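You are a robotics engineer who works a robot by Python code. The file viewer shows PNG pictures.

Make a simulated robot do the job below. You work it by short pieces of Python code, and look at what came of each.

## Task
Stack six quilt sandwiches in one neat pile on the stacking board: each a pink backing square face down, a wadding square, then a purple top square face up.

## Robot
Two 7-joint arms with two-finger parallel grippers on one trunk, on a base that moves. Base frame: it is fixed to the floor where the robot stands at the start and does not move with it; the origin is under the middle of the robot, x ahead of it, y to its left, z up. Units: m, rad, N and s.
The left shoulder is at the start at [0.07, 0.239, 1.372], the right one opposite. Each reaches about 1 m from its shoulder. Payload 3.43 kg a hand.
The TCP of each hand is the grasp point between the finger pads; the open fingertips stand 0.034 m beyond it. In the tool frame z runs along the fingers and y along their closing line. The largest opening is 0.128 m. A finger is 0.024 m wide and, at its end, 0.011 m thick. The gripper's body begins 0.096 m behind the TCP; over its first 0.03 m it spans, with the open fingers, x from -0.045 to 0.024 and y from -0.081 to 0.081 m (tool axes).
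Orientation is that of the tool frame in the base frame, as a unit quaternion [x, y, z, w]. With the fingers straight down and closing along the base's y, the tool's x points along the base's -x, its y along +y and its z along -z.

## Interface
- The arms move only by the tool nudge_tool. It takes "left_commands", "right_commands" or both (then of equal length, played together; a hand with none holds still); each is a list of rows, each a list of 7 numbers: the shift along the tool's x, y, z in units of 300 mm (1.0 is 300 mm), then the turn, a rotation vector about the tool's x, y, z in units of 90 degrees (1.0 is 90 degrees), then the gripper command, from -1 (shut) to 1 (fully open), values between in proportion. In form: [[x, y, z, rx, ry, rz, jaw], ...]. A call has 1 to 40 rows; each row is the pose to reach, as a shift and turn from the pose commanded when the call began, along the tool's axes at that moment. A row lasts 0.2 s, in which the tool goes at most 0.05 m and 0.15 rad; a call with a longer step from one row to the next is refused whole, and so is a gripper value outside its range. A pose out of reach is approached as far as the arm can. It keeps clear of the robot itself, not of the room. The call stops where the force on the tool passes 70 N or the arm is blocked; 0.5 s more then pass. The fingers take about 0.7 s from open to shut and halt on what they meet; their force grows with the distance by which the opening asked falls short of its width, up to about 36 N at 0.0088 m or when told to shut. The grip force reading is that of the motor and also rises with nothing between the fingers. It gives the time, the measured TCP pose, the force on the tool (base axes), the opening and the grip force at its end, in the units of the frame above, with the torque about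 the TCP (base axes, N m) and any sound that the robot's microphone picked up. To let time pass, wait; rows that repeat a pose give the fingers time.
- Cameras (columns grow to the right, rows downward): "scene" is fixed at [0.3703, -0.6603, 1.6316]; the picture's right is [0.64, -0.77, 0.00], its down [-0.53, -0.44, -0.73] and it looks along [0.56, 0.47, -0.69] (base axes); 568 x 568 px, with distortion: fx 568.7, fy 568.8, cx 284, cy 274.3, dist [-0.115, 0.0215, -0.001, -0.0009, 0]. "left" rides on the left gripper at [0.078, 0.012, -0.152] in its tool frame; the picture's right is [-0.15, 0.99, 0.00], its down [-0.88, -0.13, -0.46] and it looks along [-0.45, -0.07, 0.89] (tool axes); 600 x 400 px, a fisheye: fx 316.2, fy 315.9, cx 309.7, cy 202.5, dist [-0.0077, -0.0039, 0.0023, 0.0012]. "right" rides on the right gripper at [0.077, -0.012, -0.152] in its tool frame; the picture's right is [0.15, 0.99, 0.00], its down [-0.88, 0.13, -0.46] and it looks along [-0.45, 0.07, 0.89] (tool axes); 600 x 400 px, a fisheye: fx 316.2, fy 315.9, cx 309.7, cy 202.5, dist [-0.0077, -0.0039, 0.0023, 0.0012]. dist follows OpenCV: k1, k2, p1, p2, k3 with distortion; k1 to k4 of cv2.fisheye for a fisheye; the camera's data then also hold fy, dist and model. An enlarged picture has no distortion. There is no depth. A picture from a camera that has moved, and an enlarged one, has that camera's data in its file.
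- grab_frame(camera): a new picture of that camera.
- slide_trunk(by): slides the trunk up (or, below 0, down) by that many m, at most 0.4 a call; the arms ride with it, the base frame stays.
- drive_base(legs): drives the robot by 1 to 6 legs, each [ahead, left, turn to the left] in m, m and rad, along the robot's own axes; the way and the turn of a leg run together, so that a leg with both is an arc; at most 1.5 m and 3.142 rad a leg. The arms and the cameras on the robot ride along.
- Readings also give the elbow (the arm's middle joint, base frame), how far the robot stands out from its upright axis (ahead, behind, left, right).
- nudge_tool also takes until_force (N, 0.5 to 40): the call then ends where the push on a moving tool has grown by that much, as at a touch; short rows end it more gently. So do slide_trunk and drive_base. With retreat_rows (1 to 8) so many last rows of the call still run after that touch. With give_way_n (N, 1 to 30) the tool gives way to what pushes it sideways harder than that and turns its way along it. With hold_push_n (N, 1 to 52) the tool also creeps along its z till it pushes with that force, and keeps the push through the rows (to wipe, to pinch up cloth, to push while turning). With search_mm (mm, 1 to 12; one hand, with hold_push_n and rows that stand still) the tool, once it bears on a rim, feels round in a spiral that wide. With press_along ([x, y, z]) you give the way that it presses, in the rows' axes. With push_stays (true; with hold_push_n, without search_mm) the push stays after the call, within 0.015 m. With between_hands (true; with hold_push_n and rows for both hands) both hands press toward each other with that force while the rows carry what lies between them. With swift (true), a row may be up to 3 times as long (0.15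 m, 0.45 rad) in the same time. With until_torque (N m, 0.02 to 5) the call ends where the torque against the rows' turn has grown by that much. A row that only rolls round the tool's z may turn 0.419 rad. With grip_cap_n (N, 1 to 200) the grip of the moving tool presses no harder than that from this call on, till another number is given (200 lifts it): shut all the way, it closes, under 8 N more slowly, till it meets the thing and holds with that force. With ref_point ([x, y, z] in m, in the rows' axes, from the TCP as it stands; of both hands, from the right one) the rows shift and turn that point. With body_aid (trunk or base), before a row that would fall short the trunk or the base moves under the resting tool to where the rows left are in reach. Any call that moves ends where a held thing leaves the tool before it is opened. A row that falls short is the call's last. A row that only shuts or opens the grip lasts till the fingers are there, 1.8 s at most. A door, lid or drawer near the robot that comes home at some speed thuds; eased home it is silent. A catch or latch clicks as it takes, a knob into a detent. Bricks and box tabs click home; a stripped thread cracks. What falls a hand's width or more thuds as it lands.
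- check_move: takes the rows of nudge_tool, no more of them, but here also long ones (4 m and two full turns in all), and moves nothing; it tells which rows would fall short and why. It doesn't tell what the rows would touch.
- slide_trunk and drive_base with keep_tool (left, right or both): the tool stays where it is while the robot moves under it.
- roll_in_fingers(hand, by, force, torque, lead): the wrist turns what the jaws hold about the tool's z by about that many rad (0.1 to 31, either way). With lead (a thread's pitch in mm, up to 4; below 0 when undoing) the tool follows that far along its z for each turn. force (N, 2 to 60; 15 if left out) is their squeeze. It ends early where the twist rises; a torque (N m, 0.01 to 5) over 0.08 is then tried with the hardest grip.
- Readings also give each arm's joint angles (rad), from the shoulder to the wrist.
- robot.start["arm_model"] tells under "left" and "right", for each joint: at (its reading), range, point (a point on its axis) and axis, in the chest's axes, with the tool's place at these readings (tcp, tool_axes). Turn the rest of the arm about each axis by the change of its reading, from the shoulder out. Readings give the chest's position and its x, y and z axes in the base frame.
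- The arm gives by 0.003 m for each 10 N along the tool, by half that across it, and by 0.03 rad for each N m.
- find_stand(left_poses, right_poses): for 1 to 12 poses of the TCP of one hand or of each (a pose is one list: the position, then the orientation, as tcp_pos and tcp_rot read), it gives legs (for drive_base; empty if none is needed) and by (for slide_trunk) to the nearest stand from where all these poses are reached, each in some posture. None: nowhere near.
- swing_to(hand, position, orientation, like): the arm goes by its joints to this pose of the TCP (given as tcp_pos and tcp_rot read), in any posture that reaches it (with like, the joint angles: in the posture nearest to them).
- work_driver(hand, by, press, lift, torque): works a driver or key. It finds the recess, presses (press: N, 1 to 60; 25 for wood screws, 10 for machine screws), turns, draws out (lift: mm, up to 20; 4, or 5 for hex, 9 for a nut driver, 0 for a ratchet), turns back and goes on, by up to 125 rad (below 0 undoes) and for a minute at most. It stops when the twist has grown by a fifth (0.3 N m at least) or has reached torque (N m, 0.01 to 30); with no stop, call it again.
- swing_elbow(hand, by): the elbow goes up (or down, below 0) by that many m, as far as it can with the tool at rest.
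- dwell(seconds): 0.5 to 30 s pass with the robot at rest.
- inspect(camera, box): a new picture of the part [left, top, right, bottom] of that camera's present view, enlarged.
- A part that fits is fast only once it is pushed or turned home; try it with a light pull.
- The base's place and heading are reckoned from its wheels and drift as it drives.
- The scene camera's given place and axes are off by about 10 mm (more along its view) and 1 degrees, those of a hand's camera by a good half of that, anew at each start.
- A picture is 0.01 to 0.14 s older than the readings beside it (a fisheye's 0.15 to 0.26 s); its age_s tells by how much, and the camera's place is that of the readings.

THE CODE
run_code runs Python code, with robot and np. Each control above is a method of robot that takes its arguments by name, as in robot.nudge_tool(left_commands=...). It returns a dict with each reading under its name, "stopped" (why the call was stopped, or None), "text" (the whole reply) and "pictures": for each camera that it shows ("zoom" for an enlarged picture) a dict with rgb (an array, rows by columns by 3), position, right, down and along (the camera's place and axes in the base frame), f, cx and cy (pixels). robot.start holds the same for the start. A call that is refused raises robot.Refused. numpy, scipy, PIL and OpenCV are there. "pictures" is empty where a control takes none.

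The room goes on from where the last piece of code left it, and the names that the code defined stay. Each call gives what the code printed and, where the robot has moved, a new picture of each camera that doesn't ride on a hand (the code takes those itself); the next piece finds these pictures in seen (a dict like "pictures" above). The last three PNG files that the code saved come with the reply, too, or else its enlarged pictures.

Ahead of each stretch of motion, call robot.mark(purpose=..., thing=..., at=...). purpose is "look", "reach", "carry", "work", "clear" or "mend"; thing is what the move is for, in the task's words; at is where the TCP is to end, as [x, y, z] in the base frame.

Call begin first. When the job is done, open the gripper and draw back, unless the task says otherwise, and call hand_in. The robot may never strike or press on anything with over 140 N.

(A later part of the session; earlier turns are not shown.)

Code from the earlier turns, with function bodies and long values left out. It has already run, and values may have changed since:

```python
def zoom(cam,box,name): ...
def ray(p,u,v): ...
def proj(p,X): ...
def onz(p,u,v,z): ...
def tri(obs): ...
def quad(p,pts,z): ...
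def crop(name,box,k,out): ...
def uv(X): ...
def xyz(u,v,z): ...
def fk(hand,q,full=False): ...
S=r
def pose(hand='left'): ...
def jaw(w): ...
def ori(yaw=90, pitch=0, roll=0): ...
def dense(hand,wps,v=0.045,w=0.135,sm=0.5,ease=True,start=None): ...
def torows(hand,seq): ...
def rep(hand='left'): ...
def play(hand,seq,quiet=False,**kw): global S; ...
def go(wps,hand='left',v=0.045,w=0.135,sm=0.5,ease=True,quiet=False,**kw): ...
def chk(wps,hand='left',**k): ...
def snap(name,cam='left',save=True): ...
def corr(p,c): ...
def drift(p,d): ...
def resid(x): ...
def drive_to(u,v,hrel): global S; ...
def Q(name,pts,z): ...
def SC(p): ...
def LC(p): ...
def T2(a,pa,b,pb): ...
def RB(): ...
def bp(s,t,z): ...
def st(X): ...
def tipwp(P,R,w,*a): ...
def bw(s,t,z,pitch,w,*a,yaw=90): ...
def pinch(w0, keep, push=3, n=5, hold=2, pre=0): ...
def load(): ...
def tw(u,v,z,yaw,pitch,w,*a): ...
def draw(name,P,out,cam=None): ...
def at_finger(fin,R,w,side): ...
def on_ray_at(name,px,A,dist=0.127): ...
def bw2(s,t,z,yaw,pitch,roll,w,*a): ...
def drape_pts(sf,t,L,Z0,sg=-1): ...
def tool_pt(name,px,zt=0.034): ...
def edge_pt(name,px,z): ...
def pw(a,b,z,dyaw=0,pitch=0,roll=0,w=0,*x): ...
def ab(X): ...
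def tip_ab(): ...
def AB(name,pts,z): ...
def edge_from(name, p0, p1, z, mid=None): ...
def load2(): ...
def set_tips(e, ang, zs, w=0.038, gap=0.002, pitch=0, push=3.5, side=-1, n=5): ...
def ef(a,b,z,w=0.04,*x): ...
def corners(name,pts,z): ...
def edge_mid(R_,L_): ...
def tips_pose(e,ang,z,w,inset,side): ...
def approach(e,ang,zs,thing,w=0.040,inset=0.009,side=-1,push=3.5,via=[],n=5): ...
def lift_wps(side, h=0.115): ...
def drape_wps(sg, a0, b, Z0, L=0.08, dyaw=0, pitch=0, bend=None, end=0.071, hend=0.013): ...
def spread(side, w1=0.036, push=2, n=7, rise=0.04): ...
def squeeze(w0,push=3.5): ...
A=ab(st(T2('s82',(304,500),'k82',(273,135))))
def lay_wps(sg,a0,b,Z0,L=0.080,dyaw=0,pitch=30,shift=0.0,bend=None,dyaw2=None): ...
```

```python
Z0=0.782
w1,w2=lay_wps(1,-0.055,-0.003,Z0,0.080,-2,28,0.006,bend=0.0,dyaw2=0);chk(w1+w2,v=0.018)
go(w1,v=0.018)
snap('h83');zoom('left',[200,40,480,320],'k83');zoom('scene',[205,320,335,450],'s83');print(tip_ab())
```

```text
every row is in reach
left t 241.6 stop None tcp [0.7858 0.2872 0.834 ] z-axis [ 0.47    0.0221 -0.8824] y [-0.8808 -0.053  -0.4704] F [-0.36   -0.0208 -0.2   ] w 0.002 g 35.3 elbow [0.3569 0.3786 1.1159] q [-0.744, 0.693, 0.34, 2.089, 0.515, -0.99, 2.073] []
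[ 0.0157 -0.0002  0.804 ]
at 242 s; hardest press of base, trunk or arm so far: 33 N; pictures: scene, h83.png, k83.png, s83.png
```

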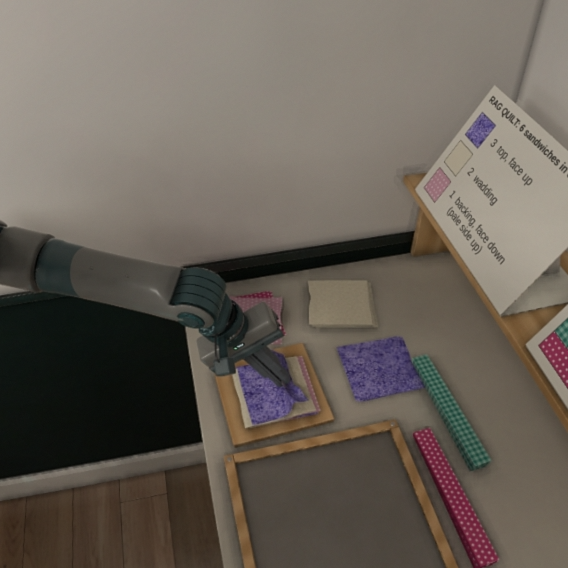

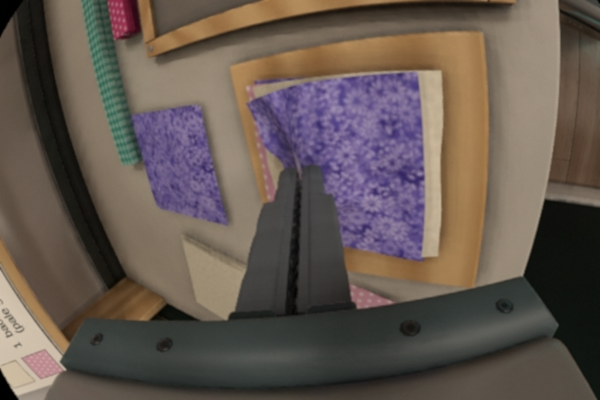

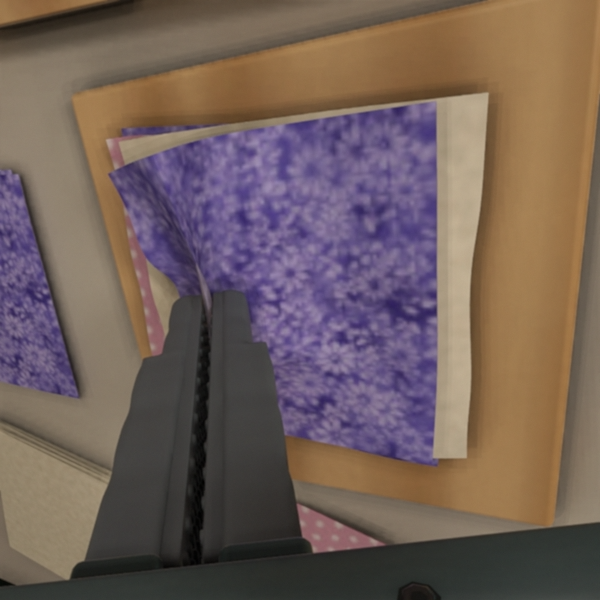

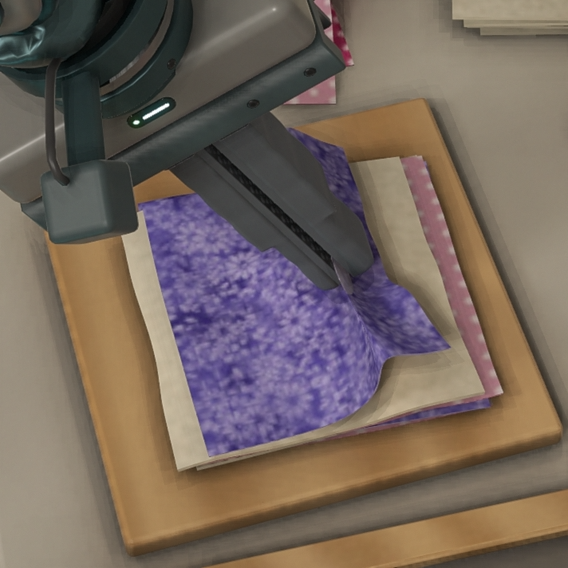

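```python
AB('k83',[(437,100),(437,464)],0.783)
def finish(sg,af,be,Z0,d2=0,pitch=28,w1=0.035,push=2):
    go([pw(af,be,Z0+0.010,d2,sg*pitch*0.9,0,0,0.008),pw(af,be,Z0+0.006,d2,0,0,0,0.008),pw(af,be,Z0+0.0005,d2,0,0,0,0.008)],sm=0.35,quiet=True)
    p,R=pose();play('left',[(p-[0,0,0.0015],R,0)]*4,hold_push_n=2.5,quiet=True);load2();print(tip_ab())
    snap('fa',save=False);zoom('scene',[205,320,335,450],'sfa')
finish(1,0.0165,0.0,Z0)
zoom('left',[200,40,480,320],'k84')
```

```text
k83 [[-0.0557, -0.0617, 0.783], [-0.058, 0.0672, 0.783]]
Fz -2.6 load y -0.0205 tip [0.8029 0.2889 0.7815]
[0.0169 0.0007 0.7815]
at 245 s; hardest press of base, trunk or arm so far: 33 N; pictures: scene, sfa.png, k84.png
```

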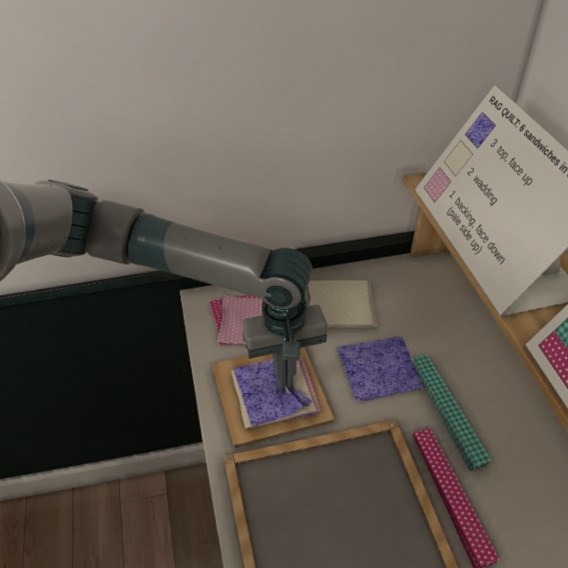

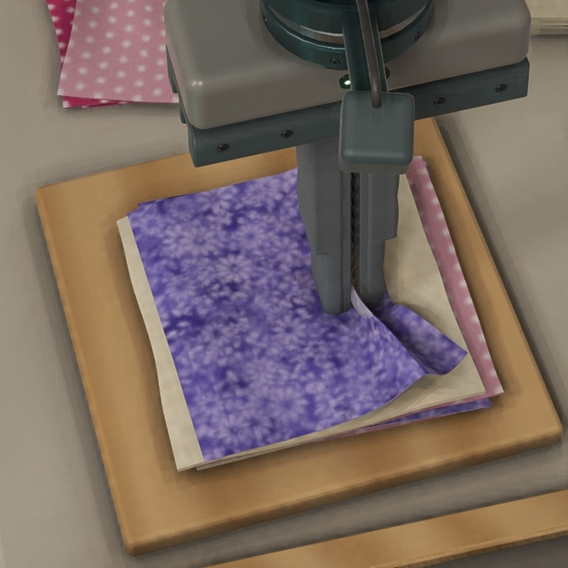

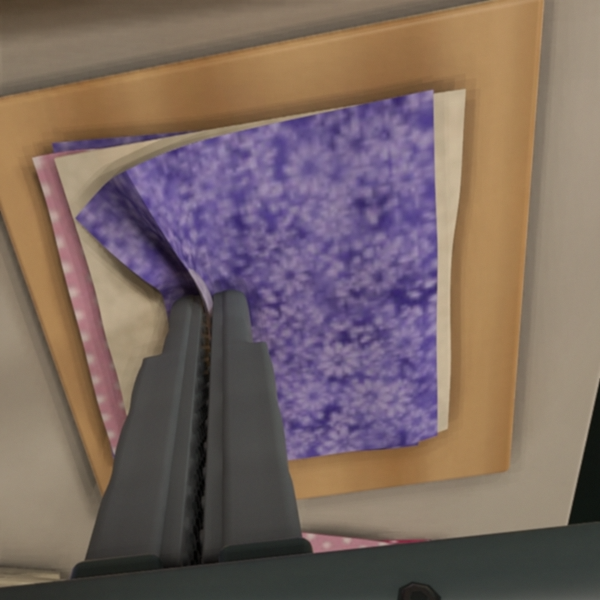

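```python
robot.mark(purpose='work',thing='purple top square',at=list(pw(0.034,0,0.781,0)[0]))
spread(1,0.036)
p,R=pose();robot.mark(purpose='clear',thing='purple top square',at=list(p+[0,0,0.04]))
go([(p+[0,0,0.04],R,0.04)],v=0.022)
snap('h85');zoom('left',[200,40,480,320],'k85');zoom('scene',[205,320,335,450],'s85');zoom('scene',[195,265,295,365],'sk')
```

```text
Fz -2.5 load y 0.0065 tip [0.8196 0.2899 0.7792]
left t 247.7 stop None tcp [0.8195 0.2913 0.8563] z-axis [-0.0018  0.0008 -1.    ] y [-0.9976 -0.0693  0.0018] F [-0.5787 -0.5613  0.2   ] w 0.0407 g 0.1 elbow [0.5047 0.4131 1.1392] q [-0.389, 0.962, 0.152, 1.895, 0.944, -1.492, 2.089] []
at 248 s; hardest press of base, trunk or arm so far: 33 N; pictures: scene, k85.png, s85.png, sk.png
```

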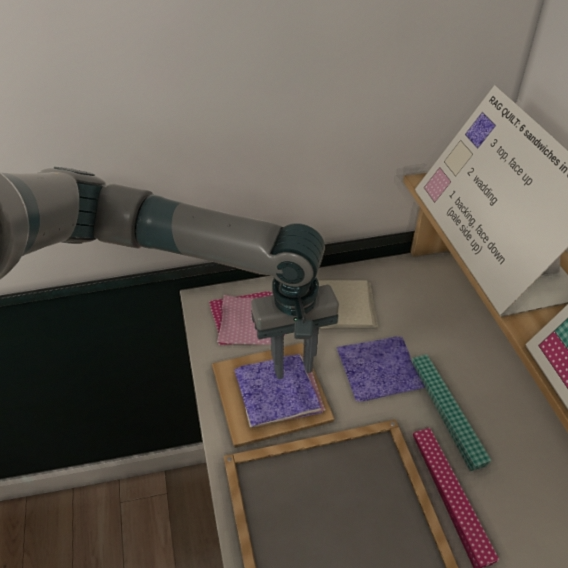

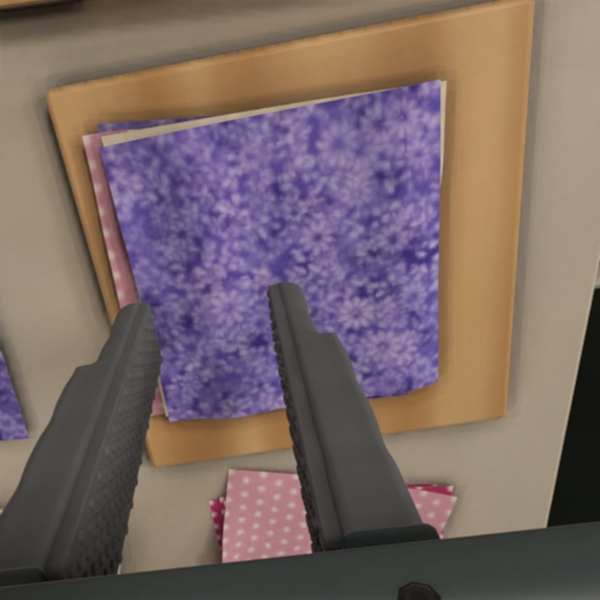

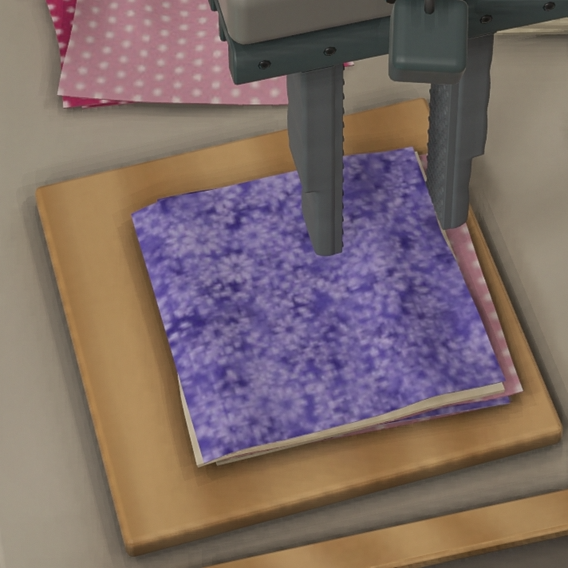

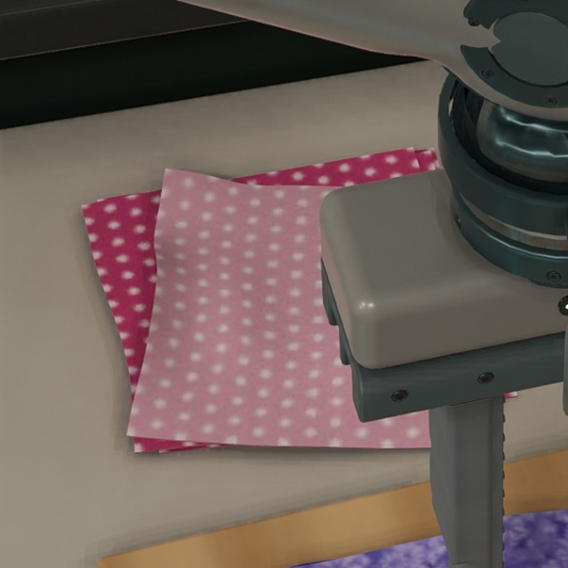

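```python
P=AB('s85',[(201,461),(502,382),(412,148),(132,212)],0.783);print(P.mean(0));AB('s85',[(521,391),(509,403),(158,200),(217,463)],0.777)
Pk=corners('sk',[(127,435),(430,448),(166,169),(155,290),(157,235)],0.766);corners('s61b',[(116,422),(448,432),(150,179)],0.766)
```

```text
s85 [[-0.0584, -0.0628, 0.783], [0.0665, -0.0592, 0.783], [0.0649, 0.0645, 0.783], [-0.0605, 0.0625, 0.783]]
[0.0031 0.0013 0.783 ]
s85 [[0.0741, -0.0616, 0.777], [0.0677, -0.0657, 0.777], [-0.0478, 0.0704, 0.777], [-0.052, -0.0617, 0.777]]
[[0.6984, 0.4311, 0.766], [0.8001, 0.4045, 0.766], [0.7277, 0.5564, 0.766], [0.7161, 0.4964, 0.766], [0.7202, 0.5234, 0.766]] [0.0948, 0.1051, 0.1683, 0.0611, 0.0272]
[[0.6986, 0.4308, 0.766], [0.8215, 0.4008, 0.766], [0.7273, 0.557, 0.766]] [0.1294, 0.1265, 0.1823]
at 248 s; hardest press of base, trunk or arm so far: 33 N; pictures: none, as the robot has not moved
```

```python
PC=np.array([0.0113,-0.0059]);PA=-1.2
e,ang=np.array([0.7160,0.4935,0.766]),-13.3
approach(e,ang,0.7640,'pink backing square',side=1,via=[tw(0.78,0.41,0.825,83,0,0.04)])
snap('h86');zoom('left',[255,115,375,235],'k86')
def squeeze(w0,push=3.5):
    p,R=pose()
    play('left',[(p,R,w) for w in [w0*0.68,w0*0.36,0]],hold_push_n=push);load2()
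```

```text
every row is in reach
left t 251.8 stop None tcp [0.7424 0.4885 0.798 ] z-axis [ 0.0011  0.0017 -1.    ] y [-0.9718  0.2357 -0.0007] F [-0.5821  0.9387  3.6   ] w 0.0397 g 0.6 elbow [0.4362 0.4349 1.179 ] q [-0.726, 0.972, 0.415, 1.478, 1.134, -1.162, 1.265] []
Fz -3.6 load y -0.0088 tip [0.7424 0.4886 0.764 ]
at 252 s; hardest press of base, trunk or arm so far: 33 N; pictures: scene, h86.png, k86.png
```

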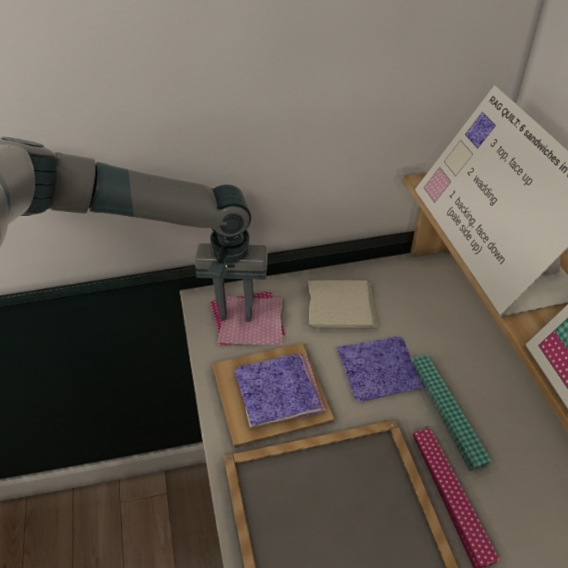

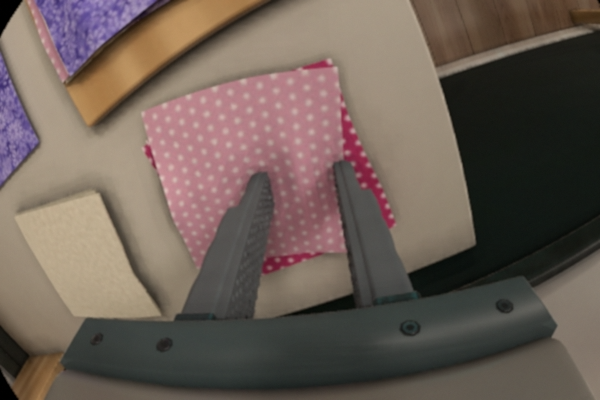

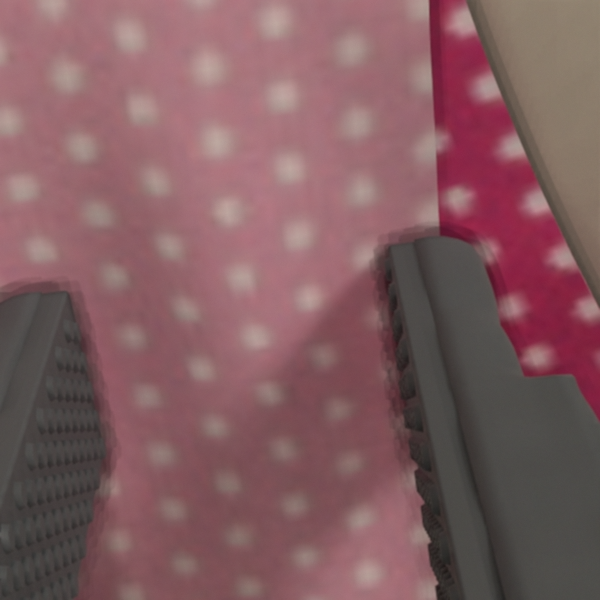

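```python
robot.mark(purpose='work',thing='pink backing square',at=list(pose()[0]))
squeeze(0.040)
snap('h87');zoom('left',[130,40,410,320],'k87');zoom('scene',[195,265,295,365],'s87')
```

```text
left t 254.2 stop None tcp [0.7427 0.4886 0.7977] z-axis [ 0.0017 -0.0011 -1.    ] y [-0.9714  0.2375 -0.0019] F [0.3796 0.1609 4.1   ] w 0.0024 g 35.6 elbow [0.4387 0.436  1.1787] q [-0.724, 0.97, 0.415, 1.477, 1.136, -1.162, 1.26] []
Fz -4.1 load y 0.0009 tip [0.7428 0.4885 0.7637]
at 254 s; hardest press of base, trunk or arm so far: 33 N; pictures: scene, h87.png, k87.png, s87.png
```

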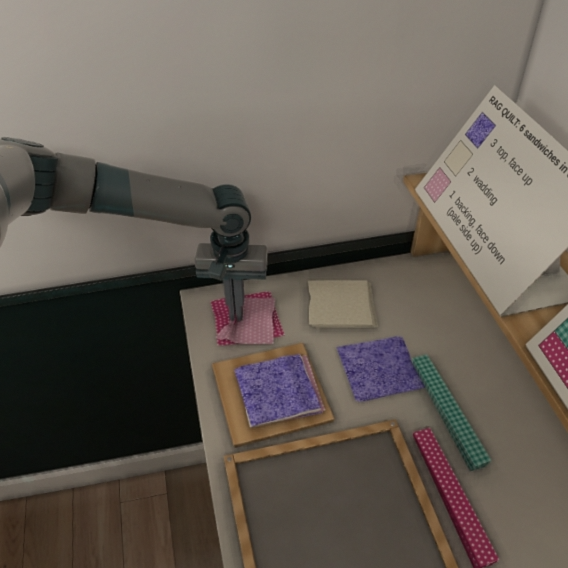

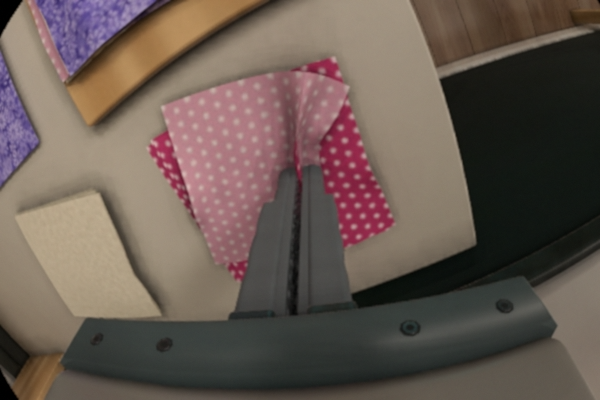

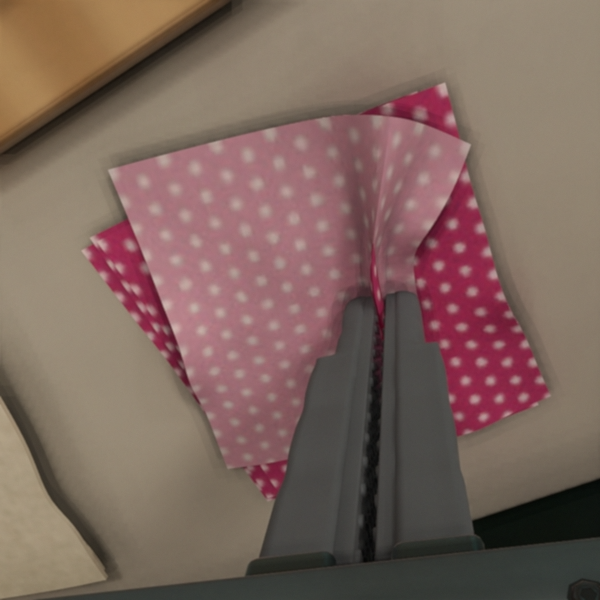

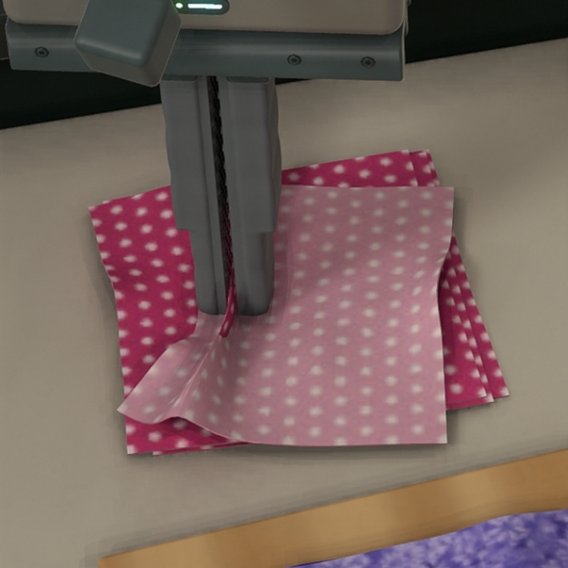

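```python
import inspect as _i
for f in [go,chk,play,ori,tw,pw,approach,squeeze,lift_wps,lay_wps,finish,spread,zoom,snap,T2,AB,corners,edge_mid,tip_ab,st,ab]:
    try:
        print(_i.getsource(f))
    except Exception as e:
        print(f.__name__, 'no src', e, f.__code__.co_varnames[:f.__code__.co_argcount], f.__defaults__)
print(PC,PA)
print(st())
```

```text
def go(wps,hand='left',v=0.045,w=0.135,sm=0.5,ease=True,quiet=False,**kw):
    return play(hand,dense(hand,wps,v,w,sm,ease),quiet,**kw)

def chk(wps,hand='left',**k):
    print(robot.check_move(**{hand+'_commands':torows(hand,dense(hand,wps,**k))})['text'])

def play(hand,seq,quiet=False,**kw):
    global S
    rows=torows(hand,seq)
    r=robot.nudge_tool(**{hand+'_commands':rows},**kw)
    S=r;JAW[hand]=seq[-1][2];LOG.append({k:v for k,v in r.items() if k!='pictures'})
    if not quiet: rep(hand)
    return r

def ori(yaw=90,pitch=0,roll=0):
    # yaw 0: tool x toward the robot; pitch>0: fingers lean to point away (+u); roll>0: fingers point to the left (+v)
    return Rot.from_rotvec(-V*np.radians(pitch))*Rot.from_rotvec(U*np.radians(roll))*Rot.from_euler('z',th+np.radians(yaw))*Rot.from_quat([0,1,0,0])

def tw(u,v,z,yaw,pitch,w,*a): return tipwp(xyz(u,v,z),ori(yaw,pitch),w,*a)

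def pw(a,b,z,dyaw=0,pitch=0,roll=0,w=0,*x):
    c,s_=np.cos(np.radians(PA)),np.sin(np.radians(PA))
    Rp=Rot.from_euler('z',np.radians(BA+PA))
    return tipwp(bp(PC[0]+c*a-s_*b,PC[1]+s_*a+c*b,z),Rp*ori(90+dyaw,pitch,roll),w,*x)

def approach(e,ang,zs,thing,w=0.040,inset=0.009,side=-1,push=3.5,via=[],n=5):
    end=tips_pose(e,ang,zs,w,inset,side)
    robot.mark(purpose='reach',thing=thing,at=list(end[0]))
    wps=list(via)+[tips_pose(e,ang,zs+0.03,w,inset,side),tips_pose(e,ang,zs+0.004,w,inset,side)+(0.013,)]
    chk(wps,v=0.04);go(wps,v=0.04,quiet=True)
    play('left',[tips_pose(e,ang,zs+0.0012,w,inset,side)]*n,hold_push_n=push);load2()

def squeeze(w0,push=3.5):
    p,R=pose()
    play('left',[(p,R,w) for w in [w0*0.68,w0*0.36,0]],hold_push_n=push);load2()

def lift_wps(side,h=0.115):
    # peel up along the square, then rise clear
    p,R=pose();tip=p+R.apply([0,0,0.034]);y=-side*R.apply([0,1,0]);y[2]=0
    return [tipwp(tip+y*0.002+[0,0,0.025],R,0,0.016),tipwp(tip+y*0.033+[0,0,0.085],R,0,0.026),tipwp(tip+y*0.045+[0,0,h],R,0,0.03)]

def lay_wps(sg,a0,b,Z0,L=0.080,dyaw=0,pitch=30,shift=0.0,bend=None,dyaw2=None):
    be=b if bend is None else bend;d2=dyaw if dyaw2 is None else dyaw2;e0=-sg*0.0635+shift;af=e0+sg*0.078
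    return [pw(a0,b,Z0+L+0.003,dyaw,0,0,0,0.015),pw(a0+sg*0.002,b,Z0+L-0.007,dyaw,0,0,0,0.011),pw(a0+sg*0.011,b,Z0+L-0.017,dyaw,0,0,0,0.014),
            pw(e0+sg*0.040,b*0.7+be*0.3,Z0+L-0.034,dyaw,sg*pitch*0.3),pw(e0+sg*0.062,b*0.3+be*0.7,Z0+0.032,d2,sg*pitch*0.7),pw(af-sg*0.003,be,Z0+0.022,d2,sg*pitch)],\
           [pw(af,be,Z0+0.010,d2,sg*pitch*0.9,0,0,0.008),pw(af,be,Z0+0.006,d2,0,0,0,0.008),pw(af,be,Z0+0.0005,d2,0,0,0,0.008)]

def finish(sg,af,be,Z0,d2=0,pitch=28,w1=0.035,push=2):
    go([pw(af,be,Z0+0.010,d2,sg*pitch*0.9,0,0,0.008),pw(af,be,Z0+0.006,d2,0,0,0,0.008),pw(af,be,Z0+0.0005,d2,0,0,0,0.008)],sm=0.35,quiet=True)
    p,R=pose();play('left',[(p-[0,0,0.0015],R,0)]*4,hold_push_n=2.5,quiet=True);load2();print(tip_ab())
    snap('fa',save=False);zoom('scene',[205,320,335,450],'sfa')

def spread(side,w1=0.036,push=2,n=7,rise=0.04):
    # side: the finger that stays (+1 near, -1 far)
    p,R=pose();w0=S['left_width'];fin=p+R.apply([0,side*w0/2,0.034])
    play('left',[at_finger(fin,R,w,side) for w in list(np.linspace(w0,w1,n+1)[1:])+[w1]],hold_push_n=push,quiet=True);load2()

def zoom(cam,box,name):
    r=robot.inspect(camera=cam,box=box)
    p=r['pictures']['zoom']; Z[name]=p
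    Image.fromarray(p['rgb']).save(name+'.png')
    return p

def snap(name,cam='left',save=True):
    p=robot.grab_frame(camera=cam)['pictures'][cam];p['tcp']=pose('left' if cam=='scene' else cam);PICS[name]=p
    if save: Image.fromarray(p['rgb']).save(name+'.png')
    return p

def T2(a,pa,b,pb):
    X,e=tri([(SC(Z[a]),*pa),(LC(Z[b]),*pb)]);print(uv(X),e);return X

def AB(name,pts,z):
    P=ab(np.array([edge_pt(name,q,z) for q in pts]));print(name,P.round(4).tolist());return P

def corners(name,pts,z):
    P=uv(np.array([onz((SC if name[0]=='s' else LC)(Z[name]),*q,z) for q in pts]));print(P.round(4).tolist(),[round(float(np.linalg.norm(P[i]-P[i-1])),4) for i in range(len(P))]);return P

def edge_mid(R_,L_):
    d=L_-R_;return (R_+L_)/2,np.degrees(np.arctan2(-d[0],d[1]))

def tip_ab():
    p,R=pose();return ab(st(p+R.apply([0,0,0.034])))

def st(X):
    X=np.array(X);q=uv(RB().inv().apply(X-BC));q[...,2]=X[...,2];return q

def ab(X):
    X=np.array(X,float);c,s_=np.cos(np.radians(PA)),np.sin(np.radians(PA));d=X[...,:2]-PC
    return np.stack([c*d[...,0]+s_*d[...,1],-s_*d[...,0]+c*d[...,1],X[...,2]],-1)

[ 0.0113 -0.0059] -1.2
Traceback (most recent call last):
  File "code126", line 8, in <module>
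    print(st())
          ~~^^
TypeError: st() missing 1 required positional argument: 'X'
at 254 s; hardest press of base, trunk or arm so far: 33 N; pictures: none, as the robot has not moved
```

```python
snap('a');zoom('scene',[150,230,400,480],'s0')
p,R=pose();print(uv(p+R.apply([0,0,0.034])),S['left_width'])
```

```text
[0.7428 0.4885 0.7637] 0.0024
at 254 s; hardest press of base, trunk or arm so far: 33 N; pictures: a.png, s0.png
```

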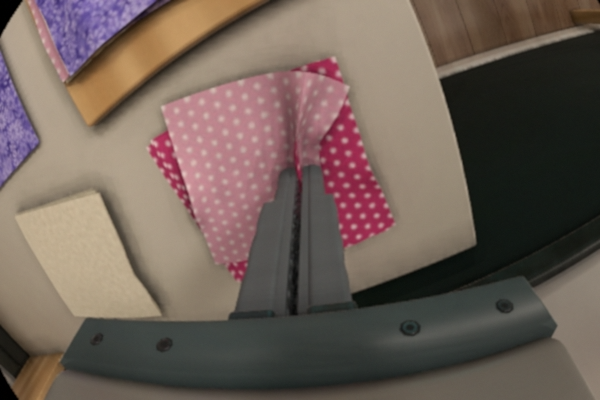

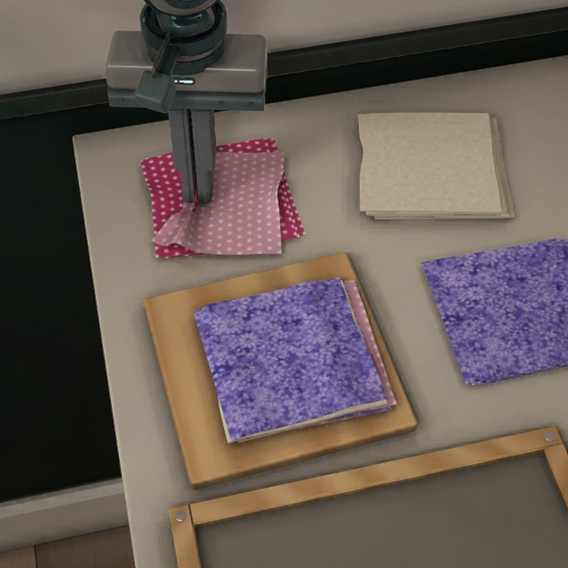

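```python
Z0=0.783
wps=lift_wps(+1,0.125)+[pw(0.058,0,Z0+0.10,0)]
robot.mark(purpose='carry',thing='pink backing square 3',at=list(pw(-0.015,0,Z0,0)[0]))
chk(wps,v=0.038)
go(wps,v=0.038)
snap('a');zoom('scene',[205,290,335,420],'sh');zoom('left',[150,0,450,300],'h')
```

```text
every row is in reach
left t 257.3 stop None tcp [0.8493 0.2924 0.9157] z-axis [-0.001   0.0026 -1.    ] y [-0.9976 -0.0693  0.0008] F [-0.5011  0.4989  0.7   ] w 0.0024 g 36.0 elbow [0.5494 0.4458 1.2095] q [-0.36, 1.178, 0.094, 1.923, 1.122, -1.44, 2.201] []
at 258 s; hardest press of base, trunk or arm so far: 33 N; pictures: scene, a.png, sh.png, h.png
```

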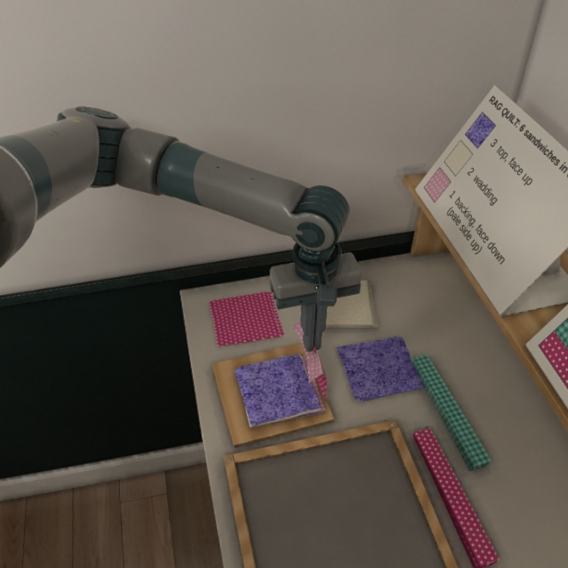

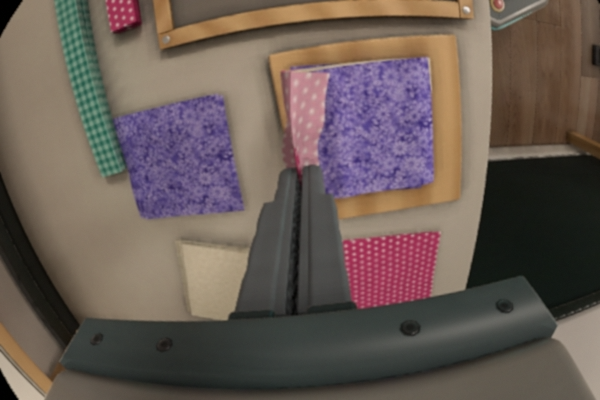

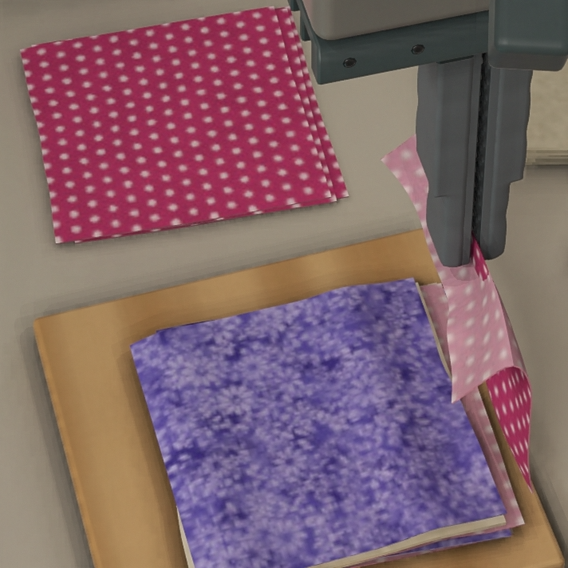

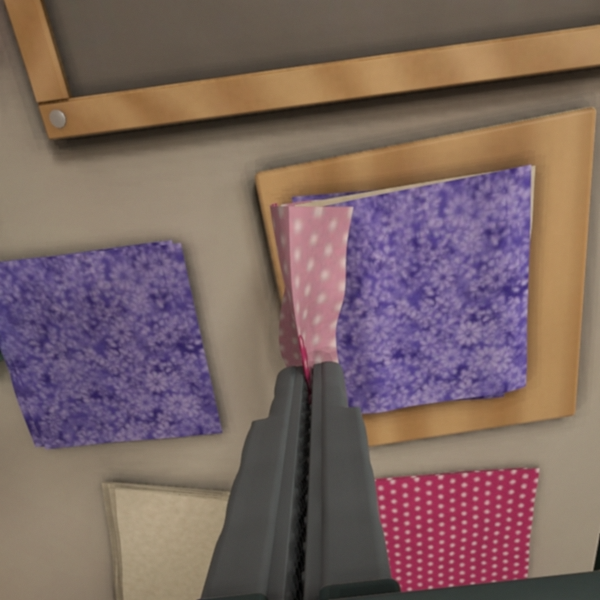

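```python
zoom('scene',[270,310,370,410],'sh2');zoom('left',[240,50,380,190],'h2');zoom('scene',[215,335,335,455],'sst')
```

```text
at 258 s; hardest press of base, trunk or arm so far: 33 N; pictures: sh2.png, h2.png, sst.png
```

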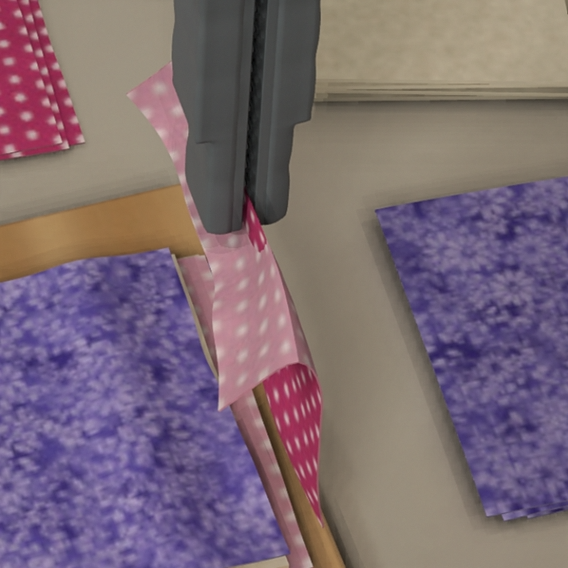

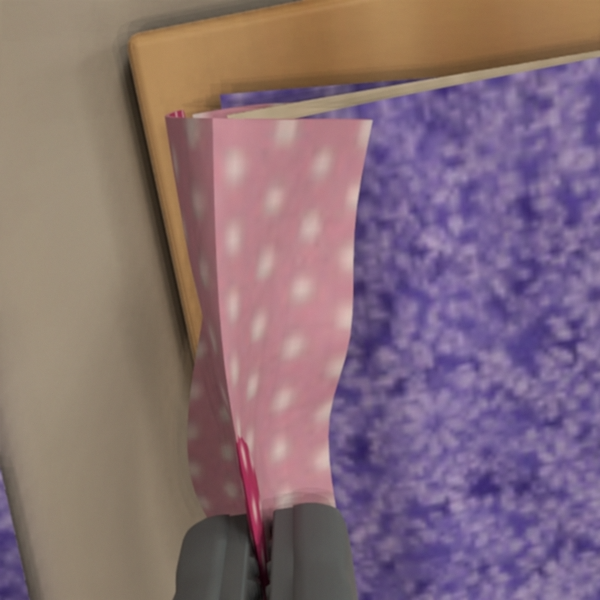

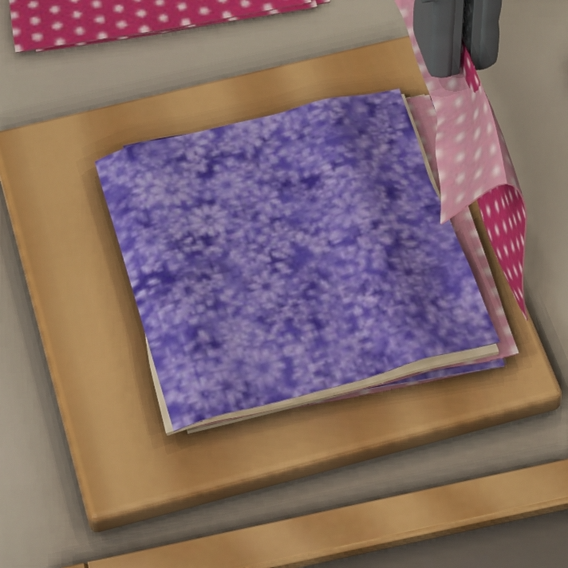

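```python
X=T2('sh2',(322,527),'h2',(181,110));print(ab(st(X)))
X=T2('sh2',(219,410),'h2',(372,121));print(ab(st(X)))
print(tip_ab())
AB('sst',[(96,160),(400,90),(496,343),(174,428)],0.784)
AB('sst',[(517,353),(430,96),(190,434)],0.778)
AB('sst',[(0,130),(95,522),(560,392)],0.773)
```

```text
[0.8659 0.2272 0.8028] [0.0005, 0.0005]
[ 0.0706 -0.0662  0.8028]
[0.8317 0.2277 0.8714] [0.0003, 0.0003]
[ 0.0365 -0.0634  0.8714]
[ 0.0584 -0.      0.8817]
sst [[-0.0652, 0.0608, 0.784], [0.0605, 0.0624, 0.784], [0.061, -0.0611, 0.784], [-0.0625, -0.0641, 0.784]]
sst [[0.0687, -0.0636, 0.778], [0.0729, 0.0607, 0.778], [-0.0569, -0.0644, 0.778]]
sst [[-0.0985, 0.0941, 0.773], [-0.0971, -0.0869, 0.773], [0.08, -0.0808, 0.773]]
at 258 s; hardest press of base, trunk or arm so far: 33 N; pictures: none, as the robot has not moved
```

```python
for z in [0.86,0.865,0.87,0.875,0.88]: AB('sh2',[(127,95)],z)
```

```text
sh2 [[0.0466, 0.0682, 0.86]]
sh2 [[0.0454, 0.064, 0.865]]
sh2 [[0.0441, 0.0598, 0.87]]
sh2 [[0.0428, 0.0556, 0.875]]
sh2 [[0.0416, 0.0514, 0.88]]
at 258 s; hardest press of base, trunk or arm so far: 33 N; pictures: none, as the robot has not moved
```

```python
Z0=0.783
w1,w2=lay_wps(-1,0.0505,0.001,Z0,L=0.079,pitch=28,shift=-0.004)
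chk(w1);go(w1,sm=0.35)
snap('a',save=False);zoom('scene',[205,320,335,450],'sd');zoom('left',[170,0,450,280],'d');print(tip_ab())
```

```text
every row is in reach
left t 259.8 stop None tcp [0.7926 0.2893 0.8354] z-axis [-0.4716 -0.035  -0.8811] y [-0.8788 -0.0635  0.4729] F [-0.7002  0.0984 -0.1   ] w 0.0024 g 36.0 elbow [0.5916 0.3988 1.141 ] q [-0.016, 1.028, -0.265, 1.559, 1.234, -1.761, 2.035] []
[-0.0144  0.0005  0.8054]
at 260 s; hardest press of base, trunk or arm so far: 33 N; pictures: scene, sd.png, d.png
```

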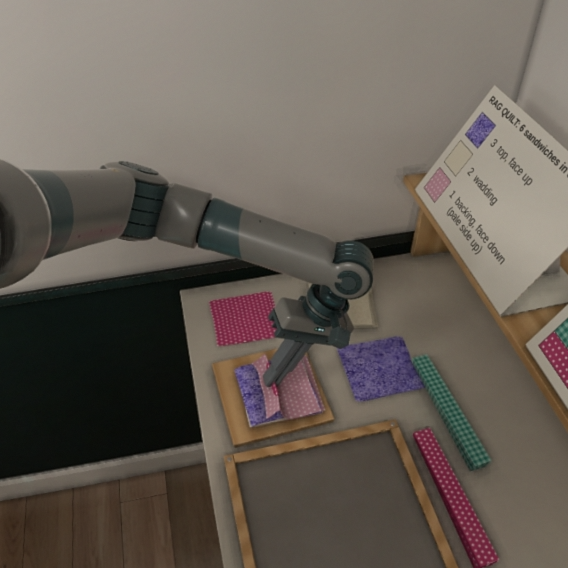

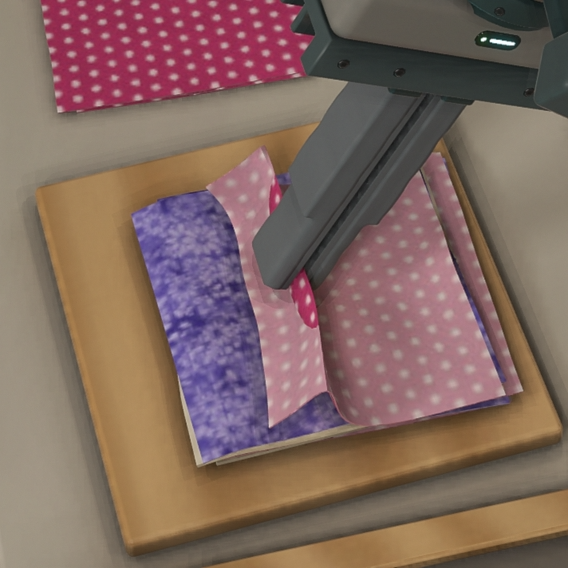

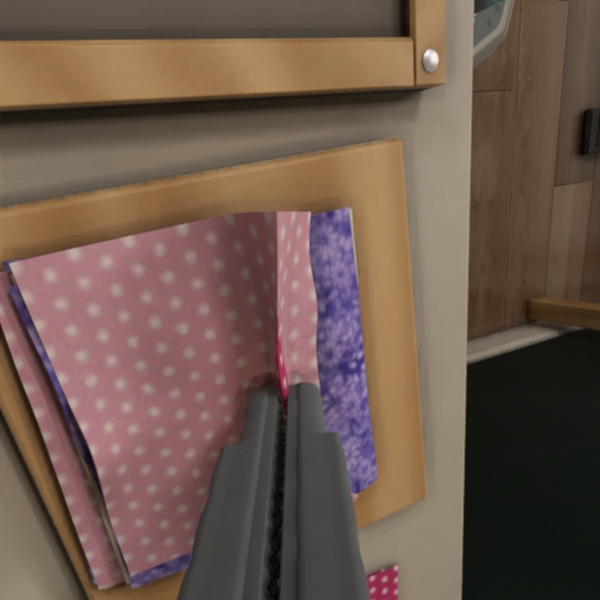

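```python
AB('sd',[(506,397)],0.785);AB('d',[(10,263),(131,573)],0.785)
AB('sd',[(132,213),(204,462)],0.784)
```

```text
sd [[0.0601, -0.0689, 0.785]]
d [[0.0618, -0.0662, 0.785], [0.0601, 0.0545, 0.785]]
sd [[-0.0653, 0.0606, 0.784], [-0.0628, -0.0648, 0.784]]
at 260 s; hardest press of base, trunk or arm so far: 33 N; pictures: none, as the robot has not moved
```

```python
finish(-1,-0.0175,0.001,0.783)
```

```text
Fz -3.5 load y 0.0276 tip [0.7726 0.2876 0.7821]
[-0.0184  0.0003  0.7821]
at 263 s; hardest press of base, trunk or arm so far: 33 N; pictures: scene, sfa.png
```

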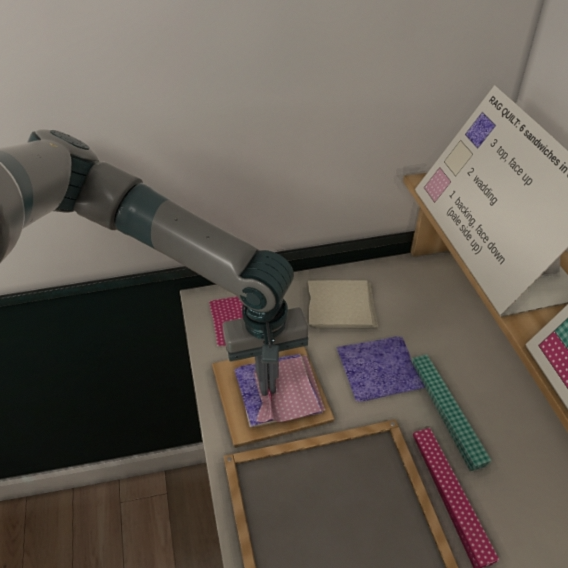

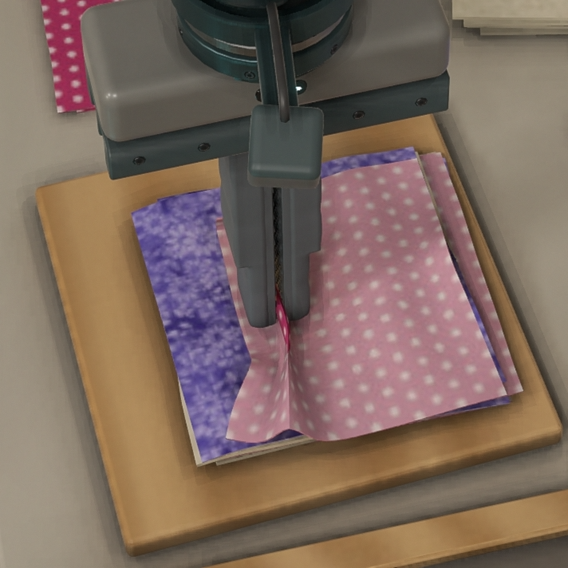

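```python
spread(-1,0.036)
p,R=pose()
robot.mark(purpose='clear',thing='pink backing square 3',at=list(p+[0,0,0.04]))
go([(p+[0,0,0.04],R,0.040,0.025)],sm=0.3,quiet=True)
snap('a',save=False);zoom('scene',[205,320,335,450],'sd');zoom('left',[130,0,470,340],'d');zoom('scene',[290,260,390,360],'sw')
```

```text
Fz -2.4 load y 0.0032 tip [0.7554 0.2867 0.7823]
at 266 s; hardest press of base, trunk or arm so far: 33 N; pictures: scene, sd.png, d.png, sw.png
```

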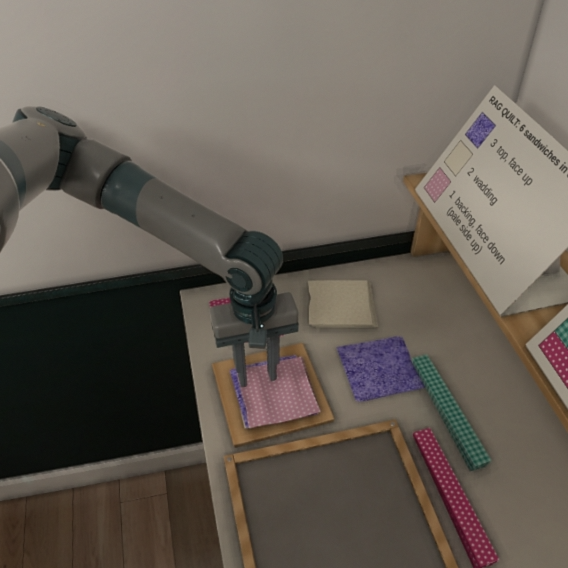

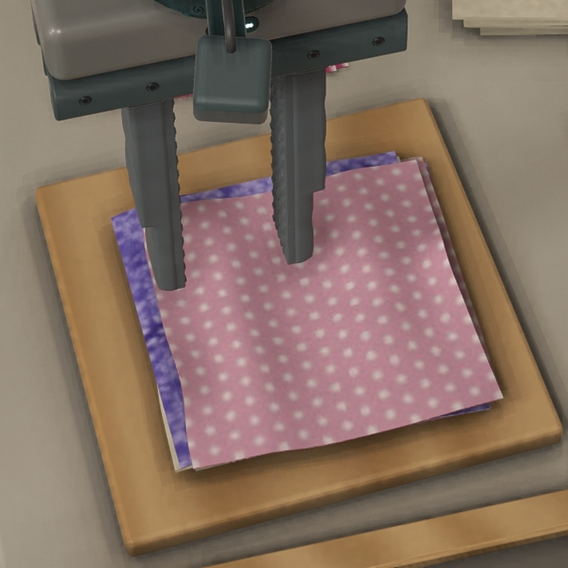

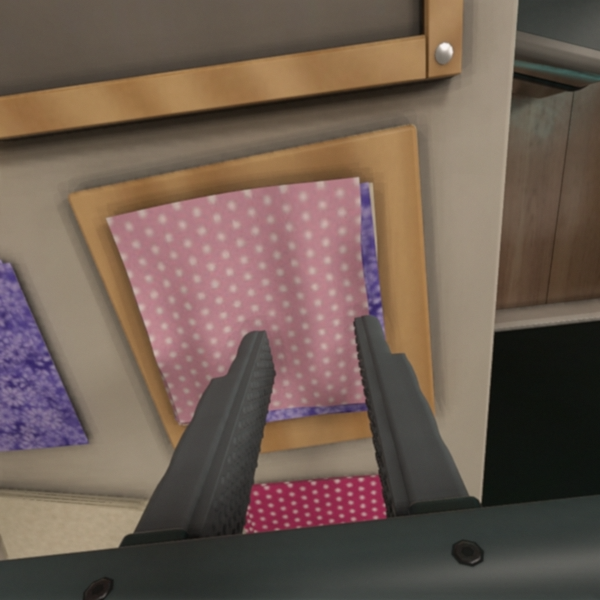

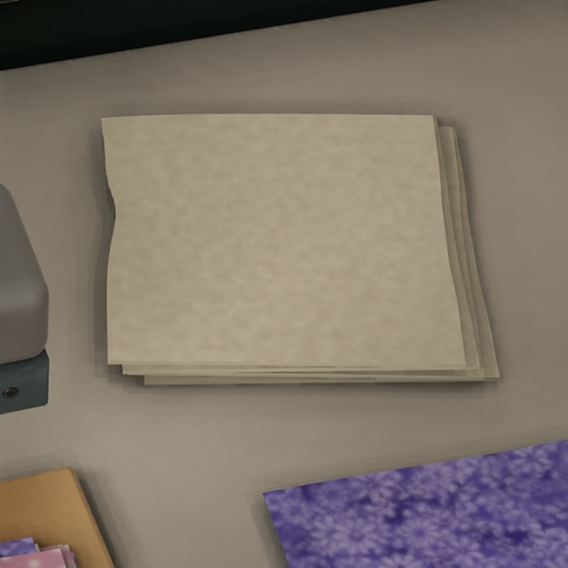

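```python
P=AB('sd',[(190,467),(503,399),(421,160)],0.785)
AB('sd',[(112,217),(396,152),(178,468)],0.783)
AB('sd',[(430,158),(490,409)],0.778)
W=corners('sw',[(108,364),(464,367),(433,115),(102,118)],0.773)
print(edge_mid(W[1],W[2]))
```

```text
sd [[-0.0687, -0.0661, 0.785], [0.0587, -0.0694, 0.785], [0.0616, 0.0543, 0.785]]
sd [[-0.0739, 0.0615, 0.783], [0.0528, 0.0629, 0.783], [-0.0731, -0.0641, 0.783]]
sd [[0.0675, 0.0595, 0.778], [0.0539, -0.0682, 0.778]]
[[0.8839, 0.4335, 0.773], [1.0071, 0.407, 0.773], [1.0352, 0.532, 0.773], [0.9105, 0.5556, 0.773]] [0.125, 0.1261, 0.1281, 0.1269]
(array([1.0211, 0.4695, 0.773 ]), np.float64(-12.656555174700175))
at 266 s; hardest press of base, trunk or arm so far: 33 N; pictures: none, as the robot has not moved
```

```python
def recentre(da,db):
    global PC
    c,s_=np.cos(np.radians(PA)),np.sin(np.radians(PA))
    PC=np.array(PC)+np.array([c*da-s_*db,s_*da+c*db]);print(PC)
recentre(-0.005,-0.002)
e,ang=edge_mid(W[1],W[2])
approach(e[:2],ang,0.770,'wadding square 3',w=0.044,inset=0.009,side=-1,push=3)
snap('a',save=False);zoom('left',[170,40,450,320],'d');zoom('scene',[290,260,390,360],'sw')
```

```text
[ 0.0063 -0.0078]
Traceback (most recent call last):
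  File "code137", line 7, in <module>
    approach(e[:2],ang,0.770,'wadding square 3',w=0.044,inset=0.009,side=-1,push=3)
    ~~~~~~~~^^^^^^^^^^^^^^^^^^^^^^^^^^^^^^^^^^^^^^^^^^^^^^^^^^^^^^^^^^^^^^^^^^^^^^^
  File "code106", line 13, in approach
    chk(wps,v=0.04);go(wps,v=0.04,quiet=True)
    ~~~^^^^^^^^^^^^
  File "code11", line 45, in chk
    print(robot.check_move(**{hand+'_commands':torows(hand,dense(hand,wps,**k))})['text'])
                                                           ~~~~~^^^^^^^^^^^^^^
  File "code11", line 19, in dense
    P=np.stack([np.interp(tc,T,np.array(Ps)[:,k]) for k in range(3)],1);J=np.interp(tc,T,Js)
                               ~~~~~~~~^^^^
ValueError: setting an array element with a sequence. The requested array has an inhomogeneous shape after 1 dimensions. The detected shape was (3,) + inhomogeneous part.
at 266 s; hardest press of base, trunk or arm so far: 33 N; pictures: none, as the robot has not moved
```

```python
print(e,ang); print(tips_pose(e[:2],ang,0.77,0.044,0.009,-1))
```

```text
[1.0211 0.4695 0.773 ] -12.656555174700175
(array([[1.7575, 0.1191, 0.6292],
       [1.8524, 0.0987, 0.6292],
       [1.874 , 0.1949, 0.6292],
       [1.778 , 0.2132, 0.6292]]), Rotation.from_matrix(array([[-0.7622, -0.6474,  0.    ],
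                            [-0.6474,  0.7622,  0.    ],
                            [-0.    ,  0.    , -1.    ]])), 0.044)
at 266 s; hardest press of base, trunk or arm so far: 33 N; pictures: none, as the robot has not moved
```

```python
W=np.array([0,0,1.0])
print(tips_pose(e[:2],ang,0.77,0.044,0.009,-1)[0], uv(tips_pose(e[:2],ang,0.77,0.044,0.009,-1)[0]))
approach(e[:2],ang,0.770,'wadding square 3',w=0.044,inset=0.009,side=-1,push=3)
snap('a',save=False);zoom('left',[170,40,450,320],'d');zoom('scene',[290,260,390,360],'sw')
```

```text
[ 1.0769 -0.2147  0.804 ] [0.9892 0.4766 0.804 ]
every row is in reach
left t 269.8 stop None tcp [0.988  0.4764 0.8044] z-axis [ 0.0011  0.0017 -1.    ] y [-0.9763  0.2165 -0.0007] F [-0.4235  1.559   3.7   ] w 0.044 g 0.0 elbow [0.6923 0.3518 1.1556] q [0.438, 0.96, -0.307, 0.684, 1.061, -1.274, 1.04] []
Fz -3.7 load y -0.0039 tip [0.9881 0.4765 0.7704]
at 270 s; hardest press of base, trunk or arm so far: 33 N; pictures: scene, d.png, sw.png
```

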